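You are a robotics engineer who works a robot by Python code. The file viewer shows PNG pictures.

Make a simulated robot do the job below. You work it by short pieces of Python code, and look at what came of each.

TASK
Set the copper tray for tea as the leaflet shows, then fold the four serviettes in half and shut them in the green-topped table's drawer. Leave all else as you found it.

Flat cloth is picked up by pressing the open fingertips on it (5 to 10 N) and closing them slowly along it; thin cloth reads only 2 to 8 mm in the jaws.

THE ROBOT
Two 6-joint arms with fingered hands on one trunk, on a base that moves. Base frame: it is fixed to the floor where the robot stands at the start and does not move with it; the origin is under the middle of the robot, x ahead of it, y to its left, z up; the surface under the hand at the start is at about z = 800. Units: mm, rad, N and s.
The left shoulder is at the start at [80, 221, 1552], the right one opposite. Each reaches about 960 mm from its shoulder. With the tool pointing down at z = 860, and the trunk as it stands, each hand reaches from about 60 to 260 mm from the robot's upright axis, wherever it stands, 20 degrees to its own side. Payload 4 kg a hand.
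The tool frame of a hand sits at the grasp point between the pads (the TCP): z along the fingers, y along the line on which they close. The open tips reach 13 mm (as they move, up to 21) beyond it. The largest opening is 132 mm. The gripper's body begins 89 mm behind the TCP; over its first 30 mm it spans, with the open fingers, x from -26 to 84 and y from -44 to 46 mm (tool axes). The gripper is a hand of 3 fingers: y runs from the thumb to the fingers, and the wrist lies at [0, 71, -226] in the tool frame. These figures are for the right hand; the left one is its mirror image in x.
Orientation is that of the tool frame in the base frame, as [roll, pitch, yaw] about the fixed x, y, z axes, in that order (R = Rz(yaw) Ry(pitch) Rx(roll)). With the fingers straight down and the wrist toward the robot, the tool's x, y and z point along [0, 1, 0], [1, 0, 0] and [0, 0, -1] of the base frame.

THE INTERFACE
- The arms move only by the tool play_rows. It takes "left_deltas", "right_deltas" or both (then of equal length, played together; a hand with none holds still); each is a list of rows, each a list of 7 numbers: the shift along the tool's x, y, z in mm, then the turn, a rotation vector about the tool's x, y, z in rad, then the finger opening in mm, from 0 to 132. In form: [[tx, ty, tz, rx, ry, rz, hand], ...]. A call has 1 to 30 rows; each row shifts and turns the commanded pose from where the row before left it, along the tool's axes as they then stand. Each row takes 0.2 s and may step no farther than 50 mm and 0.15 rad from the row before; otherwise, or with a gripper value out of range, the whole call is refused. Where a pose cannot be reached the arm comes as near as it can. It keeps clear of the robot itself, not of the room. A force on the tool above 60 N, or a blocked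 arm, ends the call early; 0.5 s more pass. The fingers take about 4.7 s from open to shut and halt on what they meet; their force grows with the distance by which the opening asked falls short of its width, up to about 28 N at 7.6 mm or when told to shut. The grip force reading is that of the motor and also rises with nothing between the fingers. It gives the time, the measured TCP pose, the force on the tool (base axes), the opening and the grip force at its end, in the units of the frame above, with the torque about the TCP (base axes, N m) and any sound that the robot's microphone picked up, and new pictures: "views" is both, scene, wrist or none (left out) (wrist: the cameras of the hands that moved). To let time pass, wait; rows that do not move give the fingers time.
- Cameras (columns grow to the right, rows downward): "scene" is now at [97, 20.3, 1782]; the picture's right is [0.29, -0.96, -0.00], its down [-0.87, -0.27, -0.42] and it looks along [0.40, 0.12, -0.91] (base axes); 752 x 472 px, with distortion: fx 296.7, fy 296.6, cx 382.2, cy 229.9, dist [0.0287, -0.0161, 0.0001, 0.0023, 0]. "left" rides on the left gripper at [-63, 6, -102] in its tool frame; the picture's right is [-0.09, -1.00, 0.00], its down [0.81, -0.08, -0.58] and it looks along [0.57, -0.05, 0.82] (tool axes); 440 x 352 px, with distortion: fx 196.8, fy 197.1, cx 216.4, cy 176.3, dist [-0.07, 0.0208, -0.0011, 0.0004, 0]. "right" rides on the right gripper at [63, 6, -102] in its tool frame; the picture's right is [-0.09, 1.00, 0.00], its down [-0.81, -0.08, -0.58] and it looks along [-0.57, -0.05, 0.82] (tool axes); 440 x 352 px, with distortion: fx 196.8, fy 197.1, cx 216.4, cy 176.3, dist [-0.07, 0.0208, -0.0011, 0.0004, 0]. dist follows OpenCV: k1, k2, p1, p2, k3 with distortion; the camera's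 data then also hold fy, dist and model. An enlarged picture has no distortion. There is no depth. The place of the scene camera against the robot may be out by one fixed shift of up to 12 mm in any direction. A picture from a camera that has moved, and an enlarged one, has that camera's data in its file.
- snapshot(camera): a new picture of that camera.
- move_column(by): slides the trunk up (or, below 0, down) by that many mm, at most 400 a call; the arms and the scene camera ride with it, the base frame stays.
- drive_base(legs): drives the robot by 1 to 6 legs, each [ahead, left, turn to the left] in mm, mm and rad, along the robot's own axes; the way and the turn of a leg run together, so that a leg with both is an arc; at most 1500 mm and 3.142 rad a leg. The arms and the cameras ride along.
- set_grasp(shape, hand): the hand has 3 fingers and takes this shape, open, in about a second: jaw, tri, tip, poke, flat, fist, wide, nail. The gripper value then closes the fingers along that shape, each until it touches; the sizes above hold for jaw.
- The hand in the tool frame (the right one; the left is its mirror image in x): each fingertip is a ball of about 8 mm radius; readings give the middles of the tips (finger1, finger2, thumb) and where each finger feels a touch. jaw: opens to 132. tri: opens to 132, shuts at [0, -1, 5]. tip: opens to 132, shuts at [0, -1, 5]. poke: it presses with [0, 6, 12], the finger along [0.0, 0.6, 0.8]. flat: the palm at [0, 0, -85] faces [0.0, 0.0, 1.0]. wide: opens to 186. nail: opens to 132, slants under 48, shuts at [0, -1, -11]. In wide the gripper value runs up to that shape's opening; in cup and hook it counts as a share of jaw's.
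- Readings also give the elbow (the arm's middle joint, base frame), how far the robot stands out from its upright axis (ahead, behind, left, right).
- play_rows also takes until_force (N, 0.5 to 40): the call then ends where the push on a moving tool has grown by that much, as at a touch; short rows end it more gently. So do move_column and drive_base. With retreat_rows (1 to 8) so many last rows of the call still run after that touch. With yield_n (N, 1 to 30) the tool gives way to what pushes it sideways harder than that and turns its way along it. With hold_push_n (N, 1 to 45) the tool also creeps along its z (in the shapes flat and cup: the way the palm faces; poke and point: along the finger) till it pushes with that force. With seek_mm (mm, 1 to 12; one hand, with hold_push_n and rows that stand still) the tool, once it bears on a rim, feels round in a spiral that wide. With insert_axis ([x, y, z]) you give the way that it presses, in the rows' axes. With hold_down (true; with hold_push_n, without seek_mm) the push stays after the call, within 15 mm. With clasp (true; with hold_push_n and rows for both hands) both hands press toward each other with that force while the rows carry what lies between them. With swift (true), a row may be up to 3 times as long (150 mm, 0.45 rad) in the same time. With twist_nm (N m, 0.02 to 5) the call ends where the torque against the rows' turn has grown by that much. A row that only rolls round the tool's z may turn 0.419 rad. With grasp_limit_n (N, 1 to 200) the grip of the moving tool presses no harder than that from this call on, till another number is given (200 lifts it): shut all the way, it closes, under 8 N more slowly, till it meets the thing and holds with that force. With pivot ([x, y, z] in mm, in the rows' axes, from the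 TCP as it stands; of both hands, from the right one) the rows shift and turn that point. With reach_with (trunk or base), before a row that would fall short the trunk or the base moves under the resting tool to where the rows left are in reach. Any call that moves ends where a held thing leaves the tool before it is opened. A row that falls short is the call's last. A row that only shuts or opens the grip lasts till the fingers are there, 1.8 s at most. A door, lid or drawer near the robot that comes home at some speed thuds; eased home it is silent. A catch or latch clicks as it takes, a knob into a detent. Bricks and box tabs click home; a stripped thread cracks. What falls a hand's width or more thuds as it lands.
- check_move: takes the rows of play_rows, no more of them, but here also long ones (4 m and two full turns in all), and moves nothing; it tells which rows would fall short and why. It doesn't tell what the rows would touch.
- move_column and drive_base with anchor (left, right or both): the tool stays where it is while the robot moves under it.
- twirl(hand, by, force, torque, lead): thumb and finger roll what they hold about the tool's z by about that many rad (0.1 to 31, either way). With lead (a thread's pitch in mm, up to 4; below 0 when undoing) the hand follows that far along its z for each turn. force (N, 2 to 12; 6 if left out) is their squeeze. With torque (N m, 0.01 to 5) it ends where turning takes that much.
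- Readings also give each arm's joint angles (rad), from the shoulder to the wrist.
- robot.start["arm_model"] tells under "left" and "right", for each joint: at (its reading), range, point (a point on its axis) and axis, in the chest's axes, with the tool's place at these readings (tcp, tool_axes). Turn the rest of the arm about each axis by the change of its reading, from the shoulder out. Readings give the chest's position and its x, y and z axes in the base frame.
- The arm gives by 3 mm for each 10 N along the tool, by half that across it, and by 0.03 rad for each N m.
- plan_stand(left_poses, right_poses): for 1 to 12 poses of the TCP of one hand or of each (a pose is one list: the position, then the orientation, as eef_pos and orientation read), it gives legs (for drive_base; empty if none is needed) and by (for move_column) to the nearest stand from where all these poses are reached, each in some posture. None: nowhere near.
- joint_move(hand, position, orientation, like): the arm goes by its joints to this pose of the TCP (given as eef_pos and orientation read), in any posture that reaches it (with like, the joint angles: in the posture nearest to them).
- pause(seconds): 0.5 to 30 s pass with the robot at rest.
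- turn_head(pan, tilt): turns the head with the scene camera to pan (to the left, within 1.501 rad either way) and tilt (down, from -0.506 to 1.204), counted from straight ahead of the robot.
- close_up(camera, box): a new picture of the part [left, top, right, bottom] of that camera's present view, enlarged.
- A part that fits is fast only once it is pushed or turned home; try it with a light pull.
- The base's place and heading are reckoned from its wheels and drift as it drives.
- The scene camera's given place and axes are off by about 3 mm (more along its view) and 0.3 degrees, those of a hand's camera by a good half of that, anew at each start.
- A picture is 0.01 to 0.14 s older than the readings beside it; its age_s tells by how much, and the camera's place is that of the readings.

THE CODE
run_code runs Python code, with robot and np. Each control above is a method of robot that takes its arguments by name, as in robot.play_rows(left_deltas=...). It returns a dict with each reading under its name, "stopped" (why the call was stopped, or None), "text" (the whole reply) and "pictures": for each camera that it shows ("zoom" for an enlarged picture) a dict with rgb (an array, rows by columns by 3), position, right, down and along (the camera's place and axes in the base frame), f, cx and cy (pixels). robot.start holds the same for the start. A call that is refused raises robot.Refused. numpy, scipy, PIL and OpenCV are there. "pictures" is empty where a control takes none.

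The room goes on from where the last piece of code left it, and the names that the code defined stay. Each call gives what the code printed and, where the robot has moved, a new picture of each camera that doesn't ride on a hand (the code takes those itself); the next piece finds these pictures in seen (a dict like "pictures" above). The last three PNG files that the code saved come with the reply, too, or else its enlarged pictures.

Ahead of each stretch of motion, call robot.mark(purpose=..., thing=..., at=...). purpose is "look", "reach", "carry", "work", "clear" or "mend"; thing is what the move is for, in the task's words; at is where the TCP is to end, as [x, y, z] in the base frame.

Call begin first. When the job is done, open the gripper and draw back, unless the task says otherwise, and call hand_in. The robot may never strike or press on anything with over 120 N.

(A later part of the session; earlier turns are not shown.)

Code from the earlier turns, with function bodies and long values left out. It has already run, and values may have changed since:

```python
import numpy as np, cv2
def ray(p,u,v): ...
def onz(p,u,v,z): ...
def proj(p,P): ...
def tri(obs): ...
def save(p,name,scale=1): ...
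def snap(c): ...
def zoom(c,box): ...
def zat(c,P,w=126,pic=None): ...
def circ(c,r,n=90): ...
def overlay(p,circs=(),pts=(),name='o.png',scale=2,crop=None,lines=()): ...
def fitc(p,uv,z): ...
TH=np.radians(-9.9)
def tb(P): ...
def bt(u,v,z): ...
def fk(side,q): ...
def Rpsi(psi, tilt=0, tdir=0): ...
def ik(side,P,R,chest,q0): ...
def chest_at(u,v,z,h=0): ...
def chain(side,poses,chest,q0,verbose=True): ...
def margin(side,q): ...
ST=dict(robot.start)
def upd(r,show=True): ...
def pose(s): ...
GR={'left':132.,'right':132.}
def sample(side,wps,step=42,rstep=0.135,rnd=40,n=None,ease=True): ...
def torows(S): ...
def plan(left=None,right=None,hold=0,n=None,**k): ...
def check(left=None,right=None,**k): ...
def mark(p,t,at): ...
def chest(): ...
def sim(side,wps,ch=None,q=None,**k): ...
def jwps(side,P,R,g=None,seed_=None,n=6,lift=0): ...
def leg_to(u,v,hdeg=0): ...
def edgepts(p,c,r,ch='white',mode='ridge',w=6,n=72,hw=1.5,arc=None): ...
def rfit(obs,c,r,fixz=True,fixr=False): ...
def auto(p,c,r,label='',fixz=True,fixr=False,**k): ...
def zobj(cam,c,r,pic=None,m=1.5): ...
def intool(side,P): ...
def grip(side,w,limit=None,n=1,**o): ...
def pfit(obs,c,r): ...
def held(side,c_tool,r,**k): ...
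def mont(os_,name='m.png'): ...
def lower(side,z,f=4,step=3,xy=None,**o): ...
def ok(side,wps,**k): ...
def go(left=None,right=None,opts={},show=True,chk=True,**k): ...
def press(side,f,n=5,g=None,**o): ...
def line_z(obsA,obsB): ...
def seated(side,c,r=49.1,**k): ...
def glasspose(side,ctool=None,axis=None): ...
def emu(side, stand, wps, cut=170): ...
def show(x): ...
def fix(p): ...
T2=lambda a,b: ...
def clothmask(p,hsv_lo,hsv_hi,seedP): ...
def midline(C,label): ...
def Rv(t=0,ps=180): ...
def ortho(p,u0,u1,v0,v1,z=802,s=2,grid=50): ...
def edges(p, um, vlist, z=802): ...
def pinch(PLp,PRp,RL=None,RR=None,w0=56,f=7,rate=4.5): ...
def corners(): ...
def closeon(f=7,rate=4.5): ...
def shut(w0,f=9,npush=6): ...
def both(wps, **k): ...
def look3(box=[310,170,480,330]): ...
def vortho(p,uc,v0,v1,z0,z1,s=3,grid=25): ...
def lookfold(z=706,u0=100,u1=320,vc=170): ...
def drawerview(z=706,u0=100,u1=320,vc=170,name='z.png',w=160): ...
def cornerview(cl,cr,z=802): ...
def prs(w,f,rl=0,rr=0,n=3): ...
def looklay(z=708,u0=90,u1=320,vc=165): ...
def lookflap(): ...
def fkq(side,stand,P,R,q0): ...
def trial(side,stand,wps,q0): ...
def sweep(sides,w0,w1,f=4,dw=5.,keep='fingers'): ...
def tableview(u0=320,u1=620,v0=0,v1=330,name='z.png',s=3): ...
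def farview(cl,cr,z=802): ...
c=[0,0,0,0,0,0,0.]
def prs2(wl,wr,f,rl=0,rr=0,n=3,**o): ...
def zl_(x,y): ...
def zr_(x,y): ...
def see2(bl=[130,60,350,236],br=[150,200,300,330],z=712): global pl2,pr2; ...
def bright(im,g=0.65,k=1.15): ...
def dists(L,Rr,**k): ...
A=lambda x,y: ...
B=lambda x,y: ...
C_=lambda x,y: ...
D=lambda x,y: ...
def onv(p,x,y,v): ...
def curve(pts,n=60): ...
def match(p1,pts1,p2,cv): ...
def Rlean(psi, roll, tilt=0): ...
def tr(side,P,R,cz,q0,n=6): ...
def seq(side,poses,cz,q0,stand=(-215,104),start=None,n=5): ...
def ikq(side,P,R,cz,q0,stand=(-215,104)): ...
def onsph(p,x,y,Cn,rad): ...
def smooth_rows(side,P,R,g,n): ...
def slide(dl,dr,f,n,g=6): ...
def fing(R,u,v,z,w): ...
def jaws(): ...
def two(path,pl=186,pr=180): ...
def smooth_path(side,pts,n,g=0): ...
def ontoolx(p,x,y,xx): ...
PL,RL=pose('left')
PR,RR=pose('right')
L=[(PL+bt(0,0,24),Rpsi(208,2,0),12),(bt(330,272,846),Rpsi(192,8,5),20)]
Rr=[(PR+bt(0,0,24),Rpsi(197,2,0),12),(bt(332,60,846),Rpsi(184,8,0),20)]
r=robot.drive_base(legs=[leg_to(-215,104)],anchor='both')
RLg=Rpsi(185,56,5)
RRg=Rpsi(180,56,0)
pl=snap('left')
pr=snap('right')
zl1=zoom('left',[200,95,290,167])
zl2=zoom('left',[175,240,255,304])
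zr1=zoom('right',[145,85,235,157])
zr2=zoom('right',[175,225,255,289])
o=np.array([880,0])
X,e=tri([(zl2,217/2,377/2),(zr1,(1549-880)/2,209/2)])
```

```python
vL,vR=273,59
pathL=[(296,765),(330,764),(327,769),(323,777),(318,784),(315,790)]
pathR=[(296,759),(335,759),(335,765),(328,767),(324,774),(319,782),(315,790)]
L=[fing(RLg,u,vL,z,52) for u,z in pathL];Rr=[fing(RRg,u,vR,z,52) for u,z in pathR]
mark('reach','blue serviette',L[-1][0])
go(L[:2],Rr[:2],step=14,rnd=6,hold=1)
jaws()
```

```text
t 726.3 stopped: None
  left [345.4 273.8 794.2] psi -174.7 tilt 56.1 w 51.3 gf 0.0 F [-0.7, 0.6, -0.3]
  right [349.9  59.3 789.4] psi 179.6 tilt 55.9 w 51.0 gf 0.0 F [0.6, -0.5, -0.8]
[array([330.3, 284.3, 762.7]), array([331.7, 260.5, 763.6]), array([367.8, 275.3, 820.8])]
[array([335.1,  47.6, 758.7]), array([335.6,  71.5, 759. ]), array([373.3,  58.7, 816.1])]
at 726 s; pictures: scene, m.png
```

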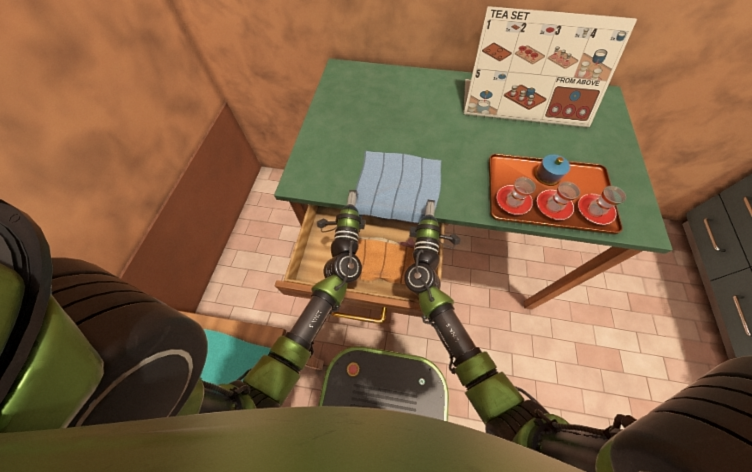

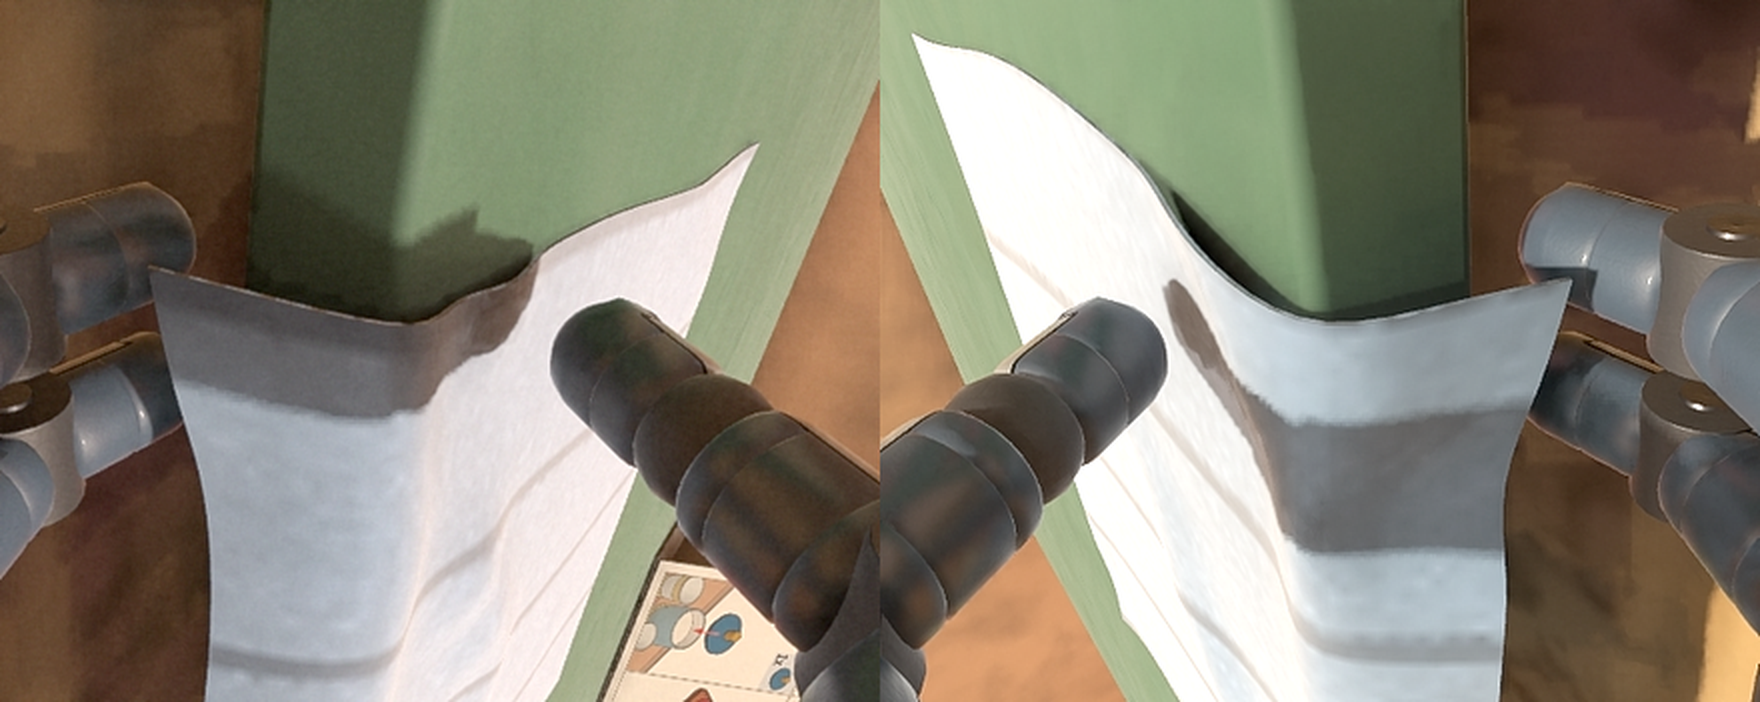

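```python
go(L[2:],Rr[2:],step=5,rnd=2,hold=1)
jaws()
zl=zoom('left',[130,80,330,240]);zr=zoom('right',[110,80,310,240])
```

```text
t 728.8 stopped: None
  left [329.6 273.8 820.9] psi -175.4 tilt 56.0 w 51.3 gf 0.0 F [-0.9, 0.2, -1.0]
  right [330.2  58.7 821.4] psi 179.6 tilt 55.9 w 51.0 gf 0.1 F [0.7, -0.6, -0.8]
[array([314.4, 284.5, 789.5]), array([315.9, 260.8, 790.2]), array([352.1, 275.1, 847.5])]
[array([315.4,  46.9, 790.7]), array([315.9,  70.8, 790.9]), array([353.6,  58. , 848.1])]
at 729 s; pictures: scene, m.png
```

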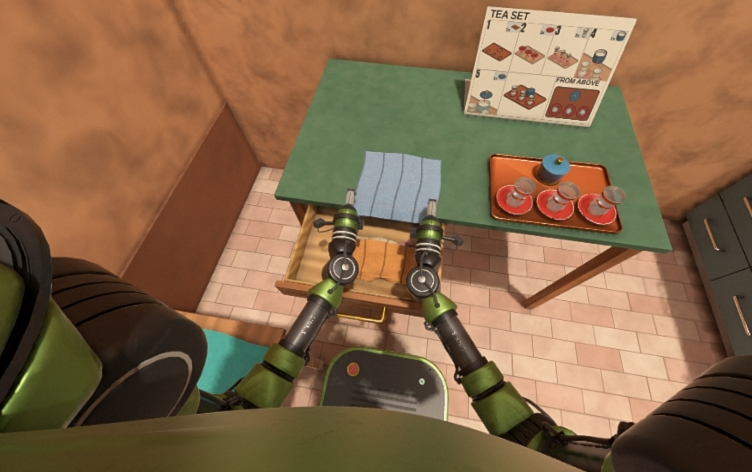

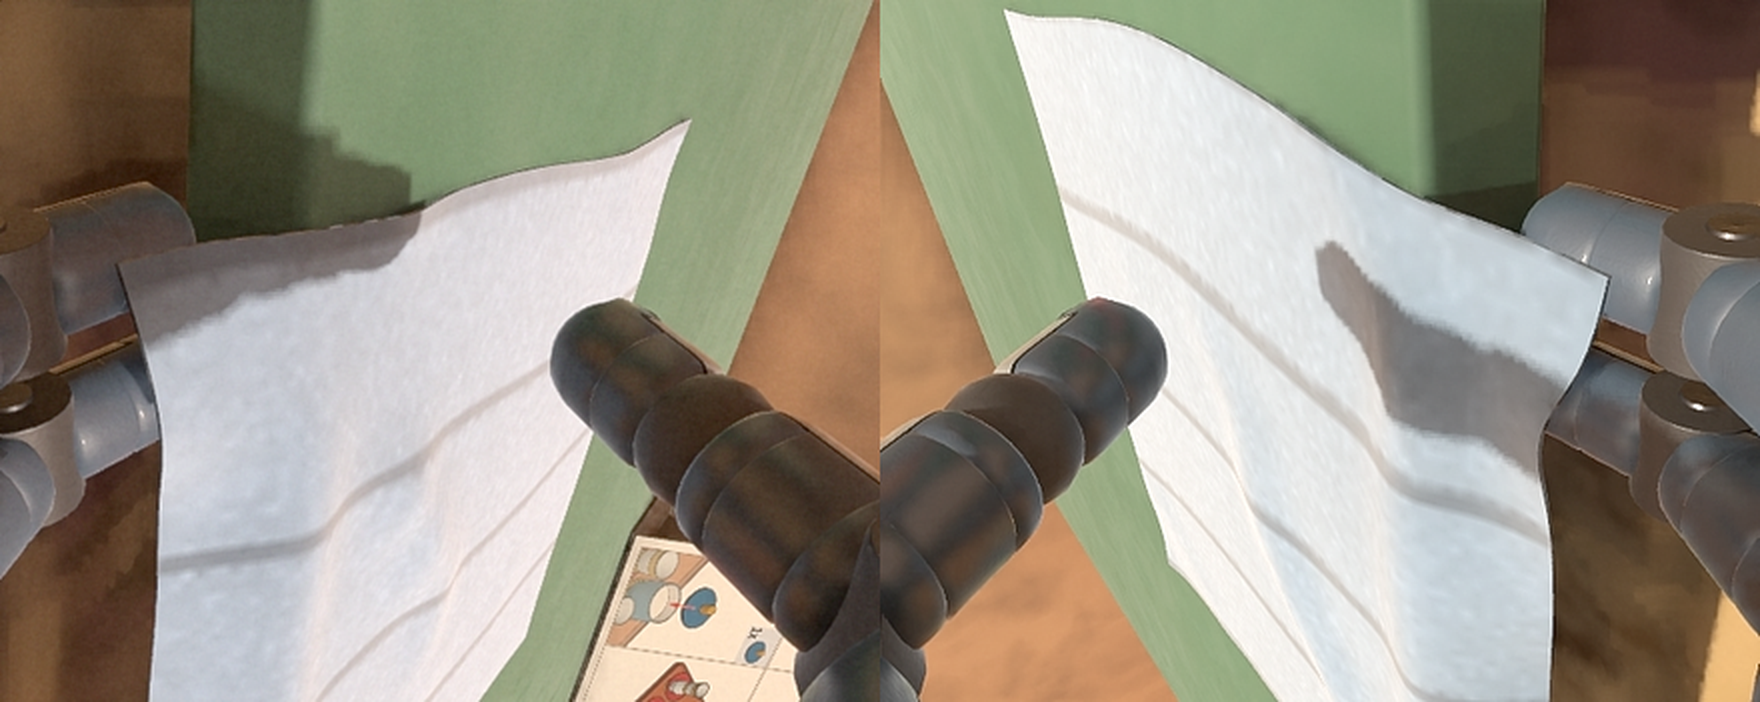

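```python
print([tb(onz(zl,x/2,y/2,799)) for x,y in ((117,262),(143,350),(161,440))]);print([tb(onz(zr,(x-880)/2,y/2,799.5)) for x,y in ((1609,277),(1590,350),(1546,430))])
mark('reach','blue serviette',bt(322,273,808))
go([(bt(322,273.5,808.5),RLg,20)],[(bt(323,59,808.5),RRg,20)],step=3)
r=robot.play_rows(left_deltas=[c,c],right_deltas=[c,c]);GR['left']=0;GR['right']=0;upd(r)
jaws()
```

```text
[array([300.2, 291. , 799. ]), array([304.1, 278. , 799. ]), array([307.4, 262.5, 799. ])]
[array([304.2,  42.6, 799.5]), array([306.3,  53.9, 799.5]), array([313.4,  70.8, 799.5])]
t 730.5 stopped: None
  left [322.  273.6 808.5] psi -175.2 tilt 56.0 w 19.0 gf 0.2 F [-0.9, 0.5, -0.3]
  right [322.3  59.2 808.5] psi -179.7 tilt 56.0 w 18.7 gf 0.0 F [1.0, -0.7, -0.2]
t 732.6 stopped: None
  left [321.6 272.7 808.8] psi -175.3 tilt 56.0 w 0.0 gf 28.4 F [-2.1, -3.4, 0.8]
  right [322.3  60.7 808.9] psi -179.7 tilt 56.0 w 0.0 gf 28.4 F [1.5, 3.5, 0.0]
[array([322.2, 285.6, 803. ]), array([324.7, 261. , 802.7]), array([327.6, 272.4, 809.4])]
[array([325.3,  48.8, 805. ]), array([324.9,  72.5, 804.2]), array([326.6,  60.4, 809.8])]
at 733 s; pictures: scene, m.png
```

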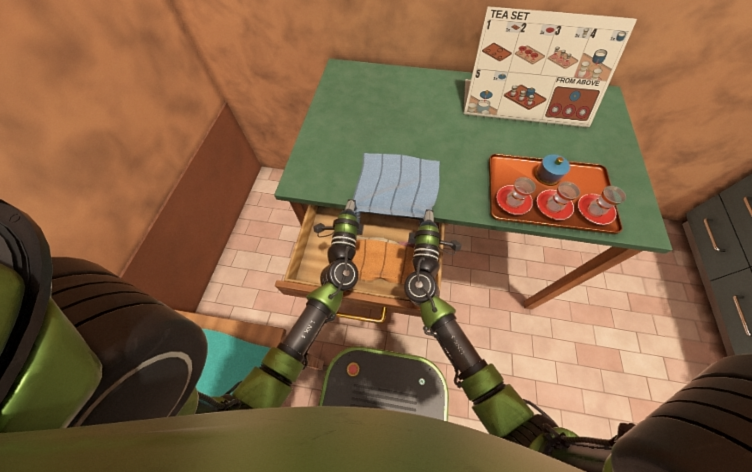

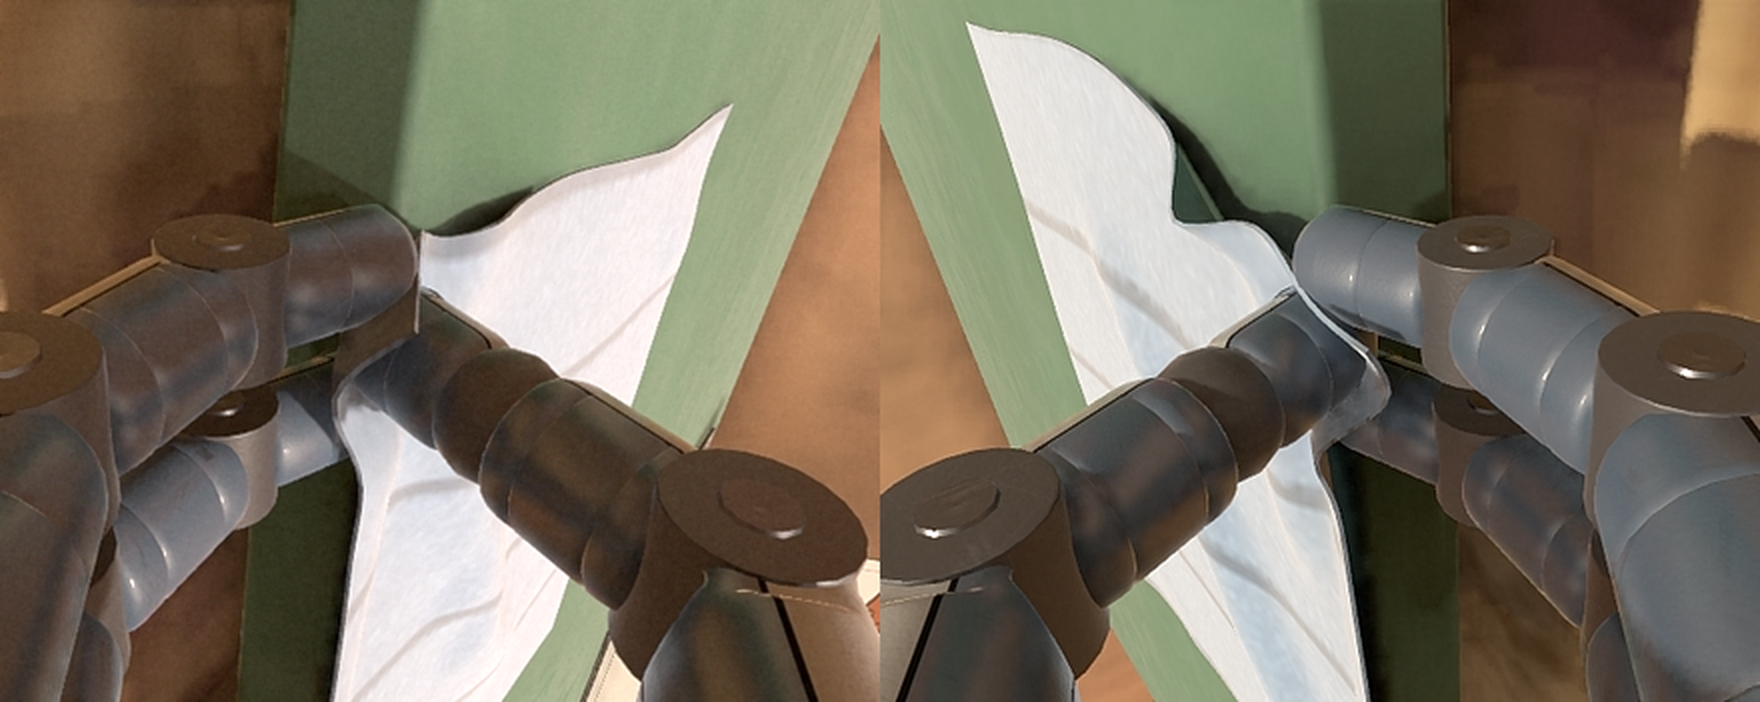

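```python
vL,vR=271,66
mark('carry','blue serviette',bt(160,271,998))
L,Rr=two([(320,835,52)],186)
go(L,Rr,step=16)
r=robot.move_column(by=110);upd(r);print(r['chest position'])
L,Rr=two([(318,1052,22)],187)
go(L,Rr,step=30)
L,Rr=two([(205,1055,15),(160,998,12)],187)
a=smooth_path('left',L,11);b=smooth_path('right',Rr,11)
t=robot.check_move(left_deltas=a,right_deltas=b)['text'].split('\n')[0];print(t)
if 'every row' in t:
    r=robot.play_rows(left_deltas=a,right_deltas=b);upd(r)
look3([310,200,480,360])
```

```text
t 733.6 stopped: None
  left [320.4 272.4 834.4] psi -170.1 tilt 51.9 w 0.0 gf 27.7 F [-0.7, 0.0, -0.7]
  right [319.9  64.6 834.5] psi -180.0 tilt 52.0 w 0.0 gf 28.0 F [0.7, 0.1, -0.9]
t 735.4 stopped: None
  left [320.1 272.4 944.2] psi -170.2 tilt 51.9 w 0.0 gf 28.5 F [-0.8, 0.3, -0.5]
  right [319.5  64.9 944.3] psi -180.0 tilt 52.0 w 0.0 gf 28.3 F [0.4, 0.4, -1.5]
[-193.1, 143.0, 1425.7]
t 737.3 stopped: None
  left [ 318.1  271.  1052.7] psi -172.3 tilt 21.8 w 0.0 gf 28.3 F [0.2, 1.0, -0.8]
  right [ 318.1   66.1 1052.6] psi -179.8 tilt 22.1 w 0.0 gf 28.3 F [0.3, 0.2, -0.3]
every row is in reach
t 740.1 stopped: None
  left [160.6 271.8 997.5] psi -172.9 tilt 12.1 w 0.0 gf 27.5 F [0.0, 0.5, -0.1]
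  right [160.1  66.1 997.8] psi 179.9 tilt 11.8 w 0.0 gf 27.8 F [0.7, -0.1, -0.2]
at 741 s; pictures: scene, m.png, z.png
```

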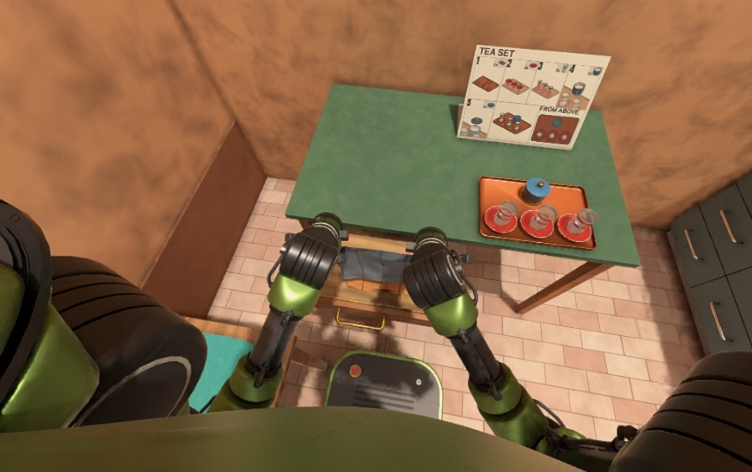

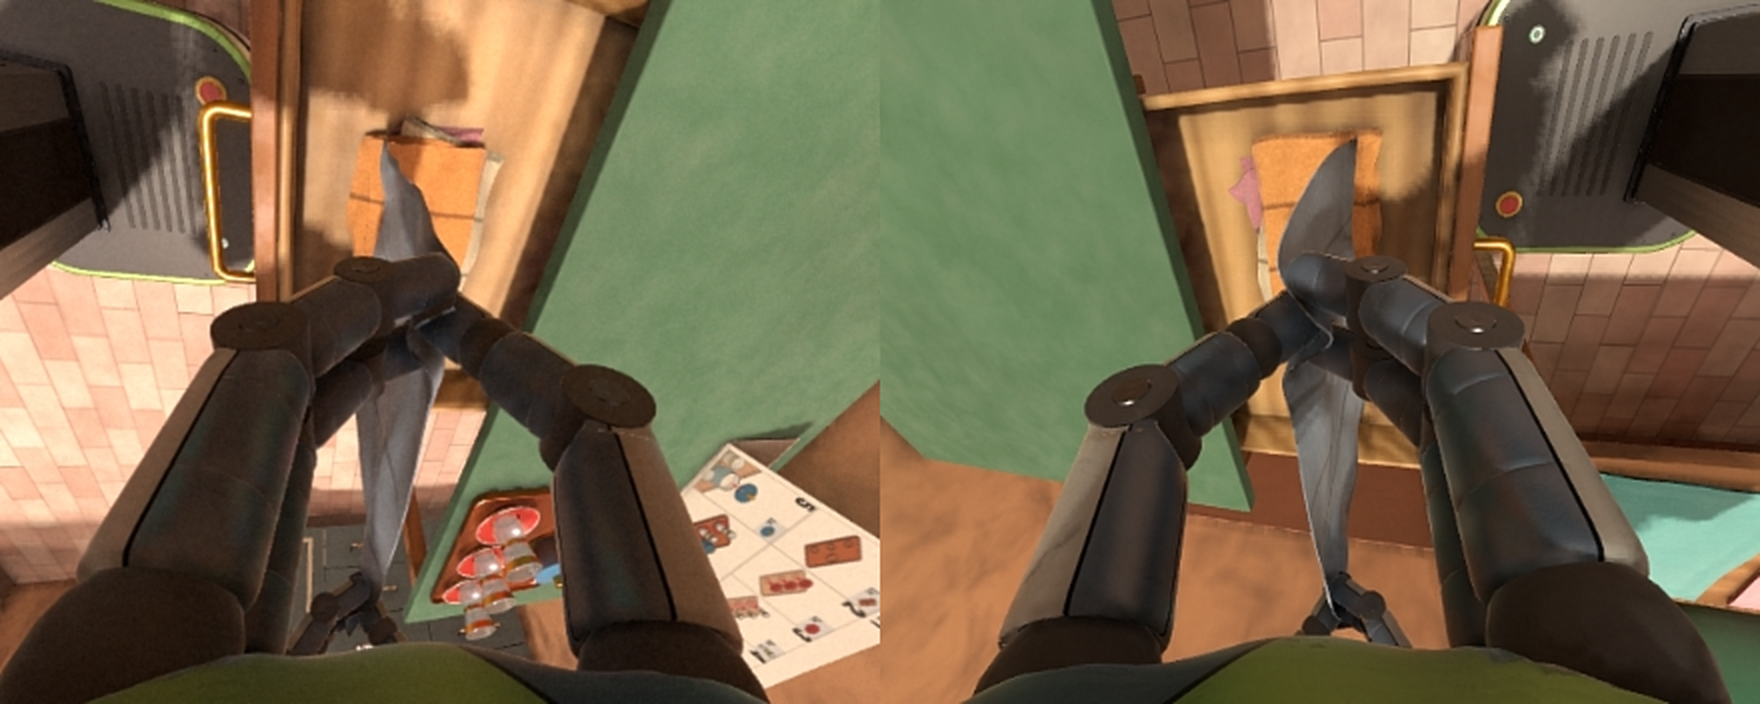

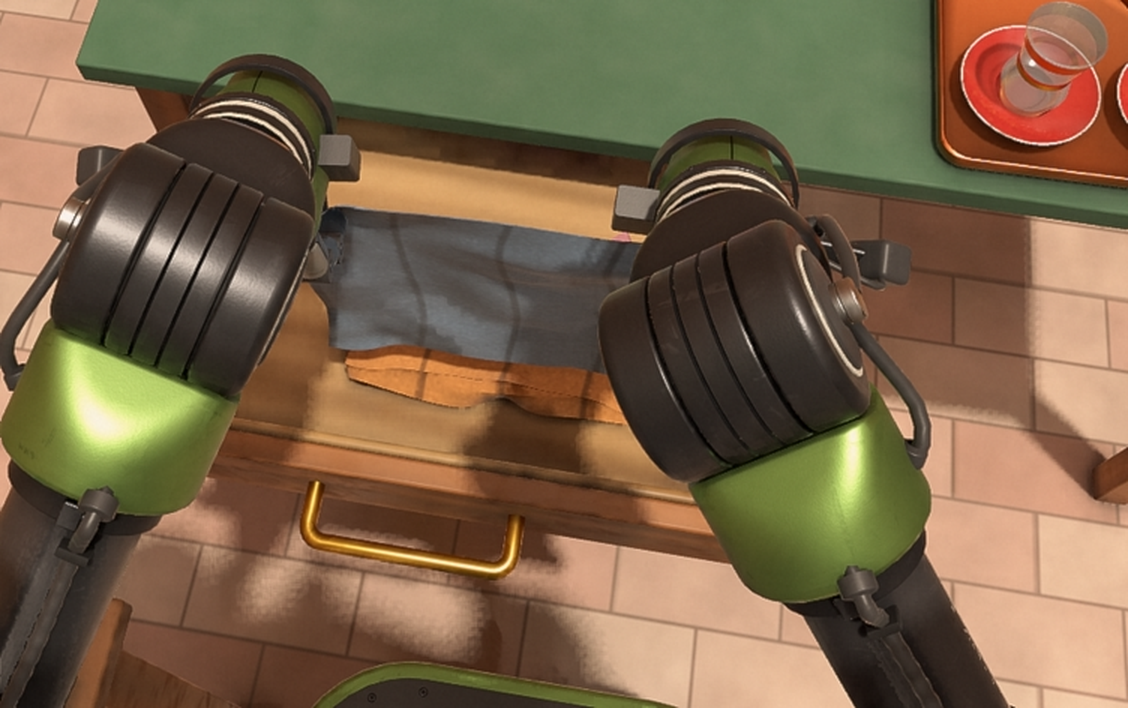

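```python
zs=fix(zoom('scene',[340,255,410,300]));zl=zoom('left',[165,50,255,130]);zr=zoom('right',[175,55,265,135])
save(bright(zs['rgb'],.8,1.05),'z.png',1.5);save(bright(np.hstack([zl['rgb'],zr['rgb']]),.8,1.05),'m.png',2)
```

```text
at 741 s; pictures: z.png, m.png
```

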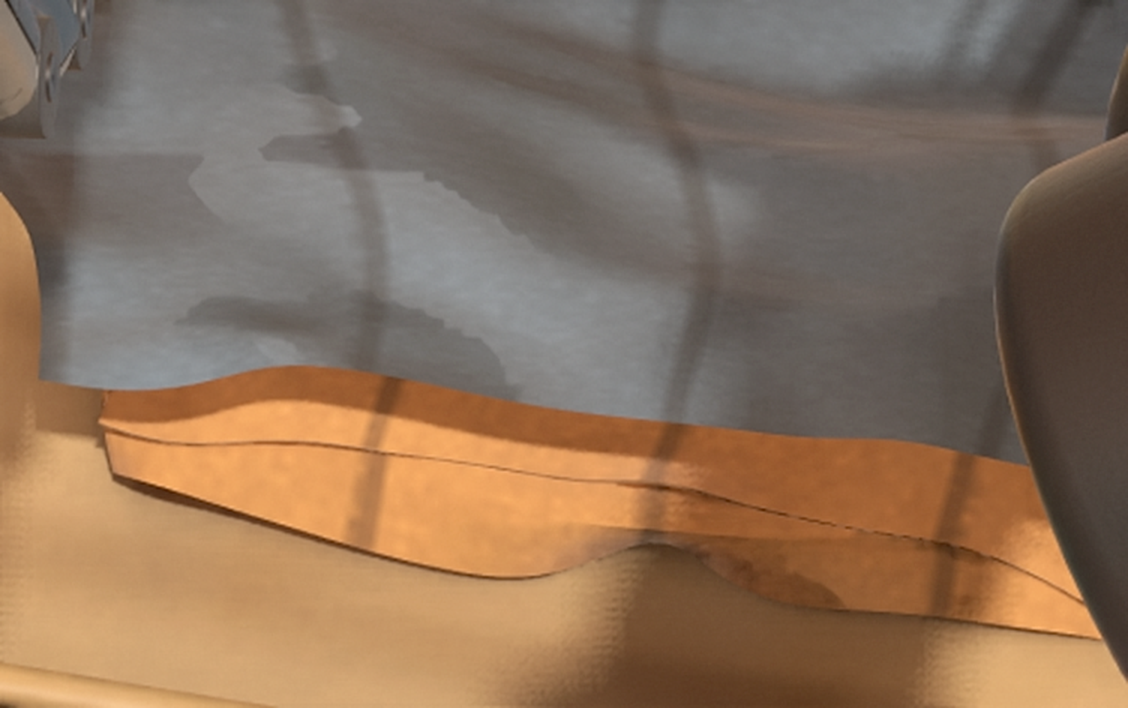

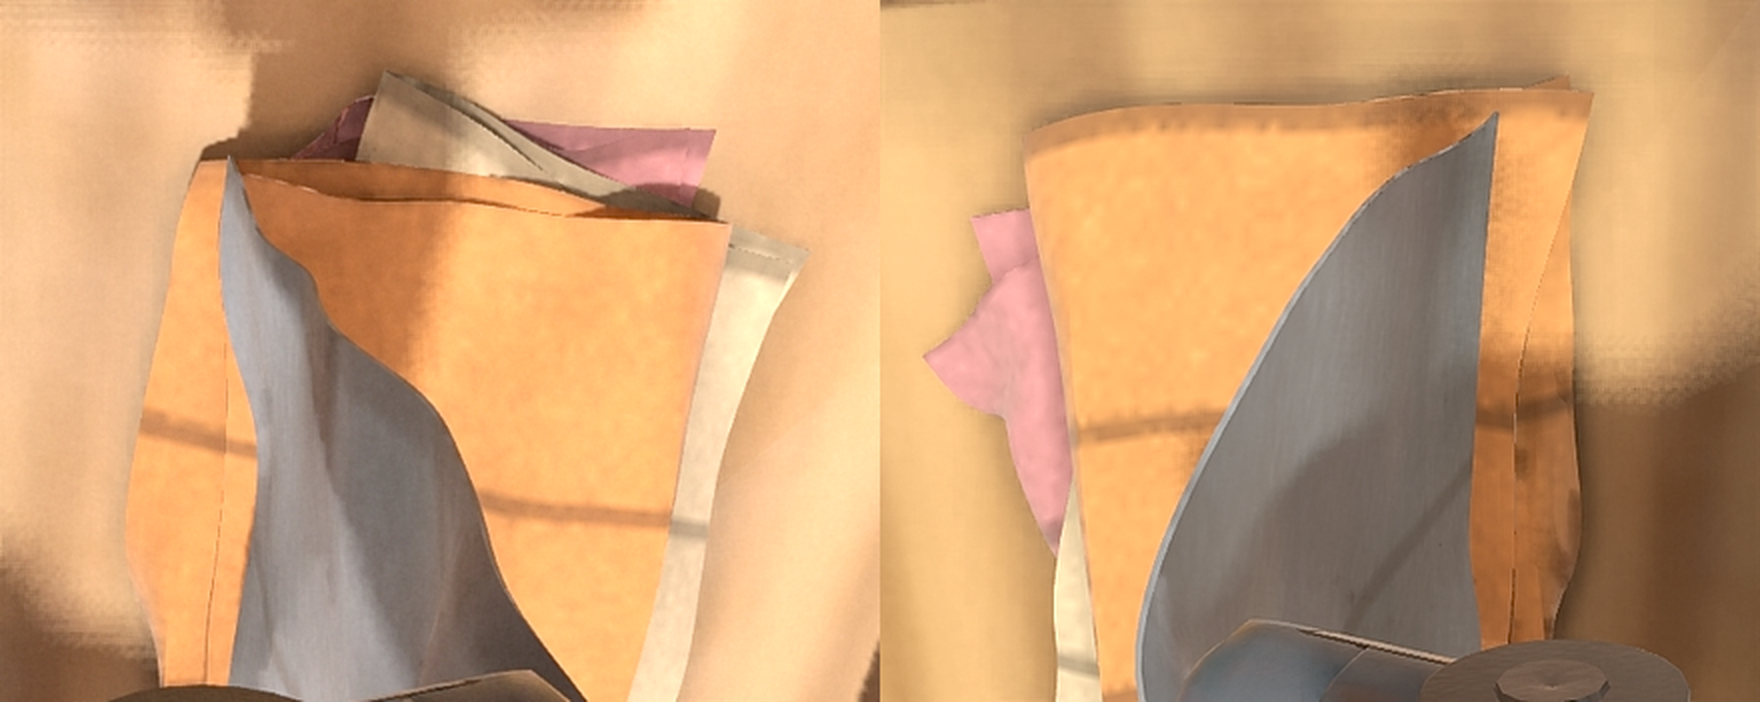

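```python
for a,b in [((38,380),(231,157)),((380,452),(225,441)),((362,550),(141,418)),((112,477),(199,162))]:
    X,e=tri([(zs,a[0]/1.5,a[1]/1.5),(zl,b[0]/2,b[1]/2)]);print(tb(X),e)
X,e=tri([(zs,950/1.5,545/1.5),(zr,(1514-880)/2,421/2)]);print(tb(X),e)
print(tb(onz(zr,(1498-880)/2,113/2,765)),[tb(onz(zs,x/1.5,y/1.5,765)) for x,y in ((38,380),(310,366),(680,424),(1000,462))])
```

```text
[154.6 293.9 767.3] [1.7, 1.7]
[166.3 230.9 712.6] [0.5, 0.5]
[147.7 231.2 705.2] [1.1, 1.1]
[153.8 284.8 711.3] [1.8, 1.8]
[172.  111.4 693.8] [2.2, 2.2]
[168.6  40.9 765. ] [array([153.9, 295.3, 765. ]), array([165.1, 242.2, 765. ]), array([164.5, 167.2, 765. ]), array([166.5, 103.4, 765. ])]
at 741 s; pictures: none, as the robot has not moved
```

```python
L,Rr=two([(162,956,12),(177,940,12),(209,925,13),(251,891,15),(302,843,17)],187)
mark('work','blue serviette',bt(302,271,843))
go(L,Rr,step=18,rnd=10,hold=1)
looklay(718,120,330,172)
```

```text
t 744.7 stopped: None
  left [302.7 271.4 843.2] psi -172.8 tilt 16.8 w 0.0 gf 28.0 F [-0.6, -0.2, 0.2]
  right [302.9  65.7 843.7] psi 179.9 tilt 17.0 w 0.0 gf 27.4 F [0.3, 0.2, 0.0]
at 745 s; pictures: scene, m.png, o.png, z.png
```

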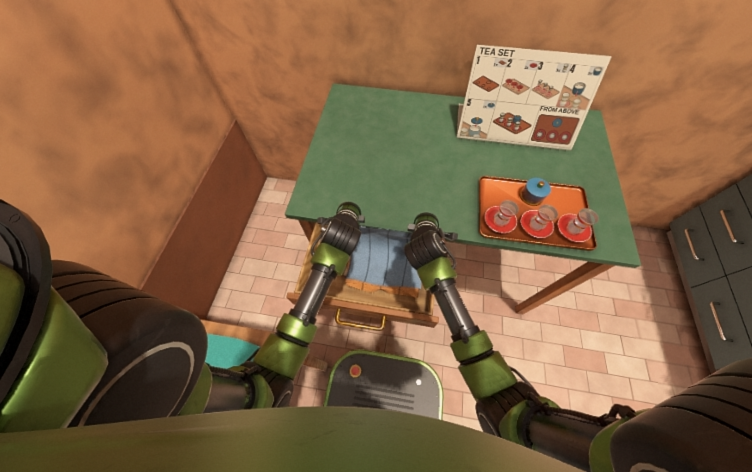

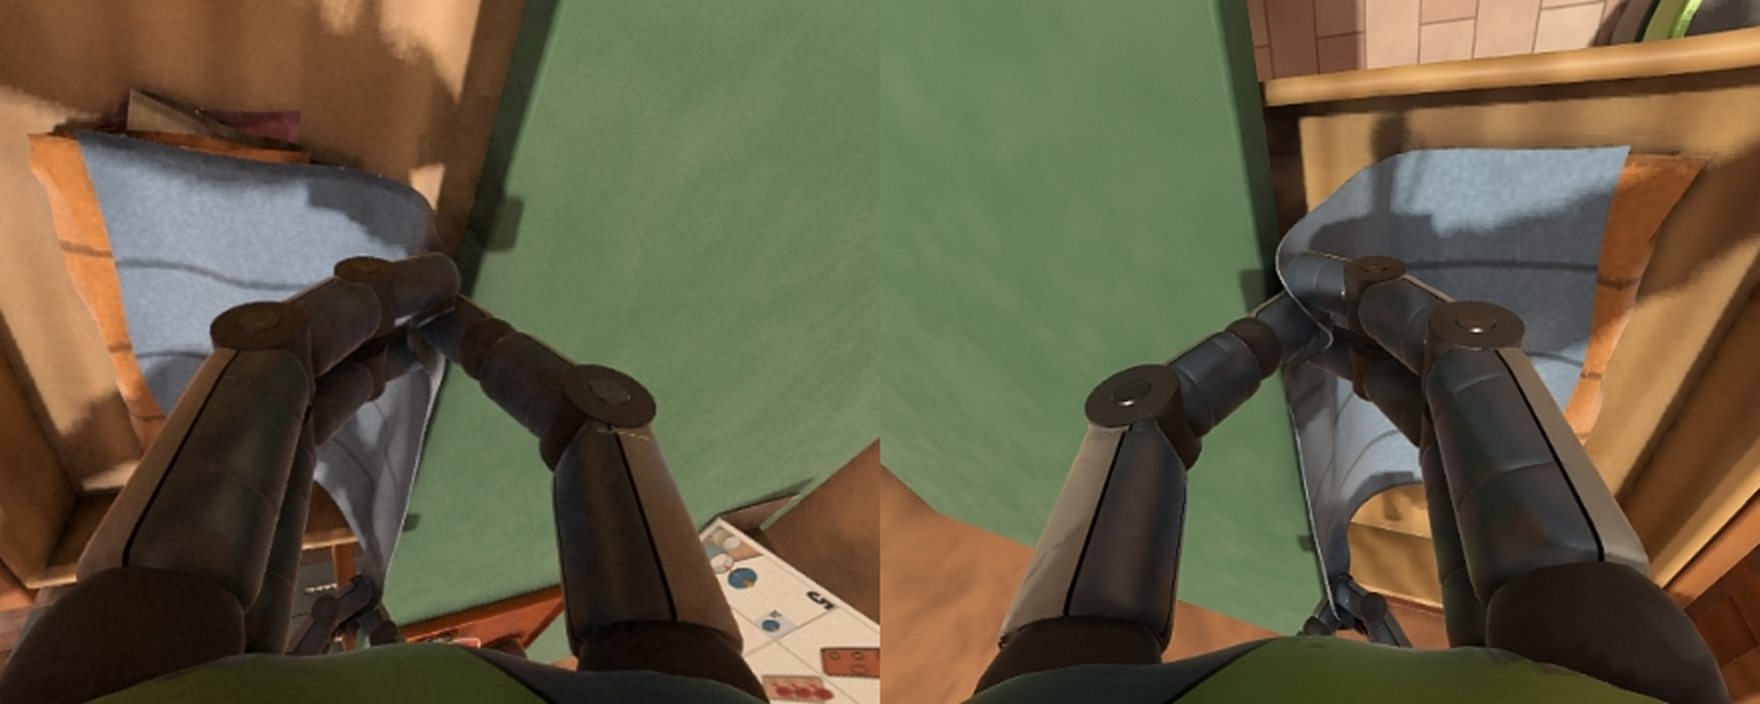

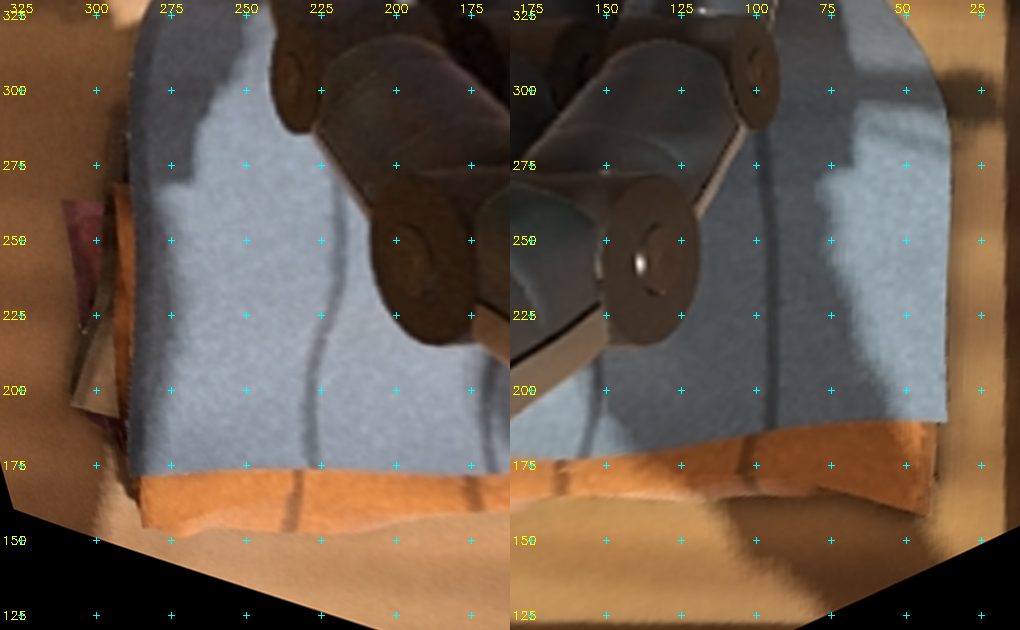

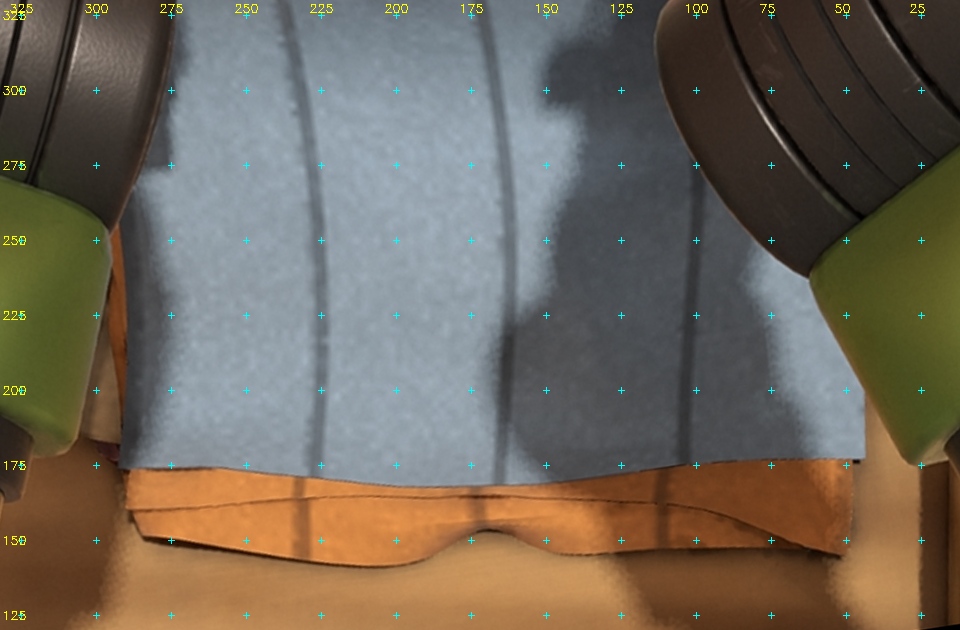

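```python
print(vL,vR)
print(tb(pose('left')[0]),tb(pose('right')[0]))
looklay(724,120,330,172)
```

```text
271 66
[302.7 271.4 843.2] [302.9  65.7 843.7]
at 745 s; pictures: m.png, o.png, z.png
```

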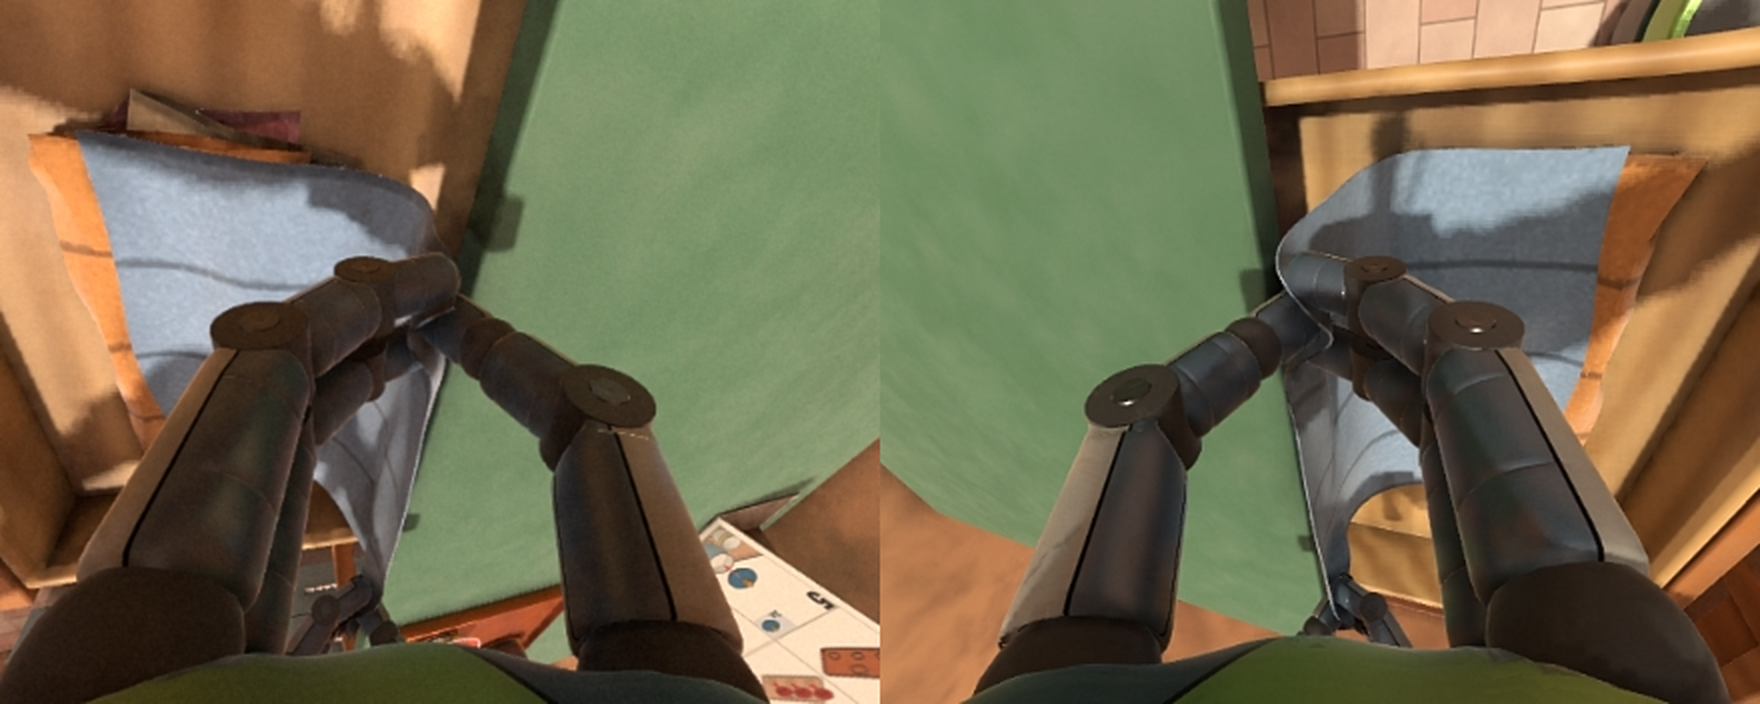

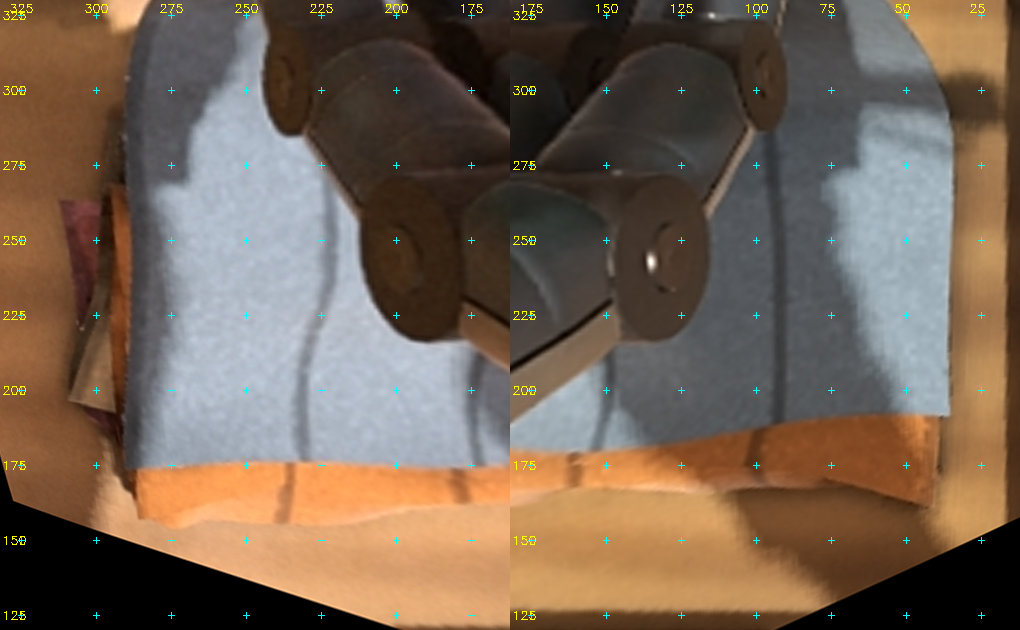

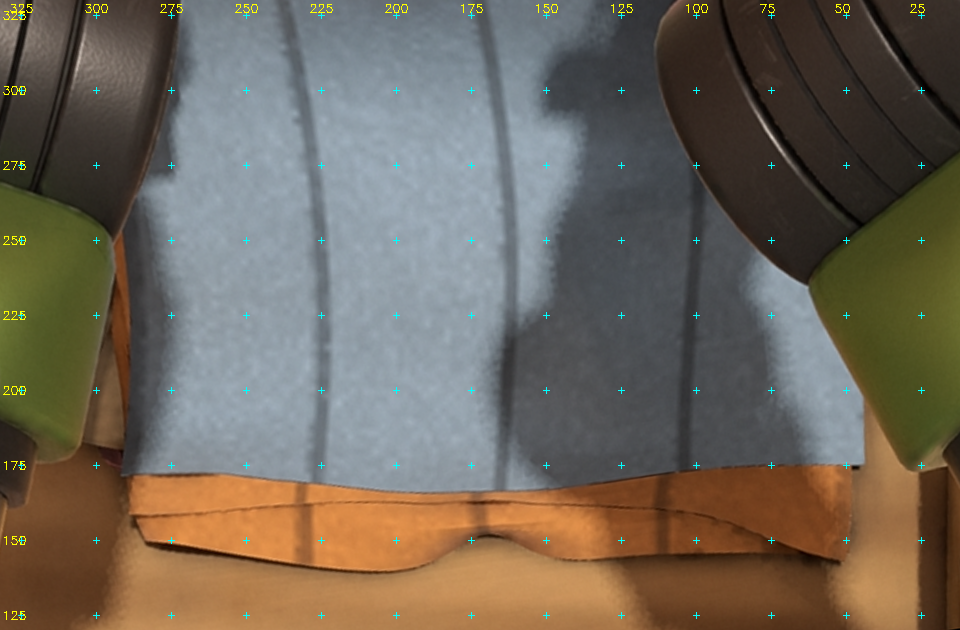

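```python
def two2(path,du=0,pl=186,pr=180,w=0,dz=0):
    return [(bt(u,vL,z),Rpsi(pl,t,0),w) for u,z,t in path],[(bt(u+du,vR,z+dz),Rpsi(pr,t,0),w) for u,z,t in path]
path=[(301,827,19),(281,818,22),(250,806,24),(222,780,26),(210,757,26)]
L,Rr=two2(path,du=5,pl=185,dz=2)
check(L,Rr,step=16,rnd=10)
mark('work','fold the blue serviette in half',L[-1][0])
r=go(L,Rr,step=16,rnd=10)
print(tb(pose('left')[0]),tb(pose('right')[0]))
looklay(730,120,330,172)
```

```text
10 rows: every row is in reach
left fingertips at the last pose, as now bent (base frame): [[255.0, 242.0, 752.0], [250.0, 218.0, 751.0], [258.0, 230.0, 754.0]]
right fingertips at the last pose, as now bent (base frame): [[221.0, 16.0, 753.0], [225.0, 39.0, 753.0], [228.0, 27.0, 757.0]]
t 747.3 stopped: None
  left [209.5 270.5 756.6] psi -174.6 tilt 26.1 w 0.0 gf 28.4 F [-0.1, -0.1, -0.1]
  right [214.8  65.3 758.7] psi -179.9 tilt 26.0 w 0.0 gf 27.8 F [0.3, 0.5, 0.2]
[209.5 270.5 756.6] [214.8  65.3 758.7]
at 747 s; pictures: scene, m.png, o.png, z.png
```

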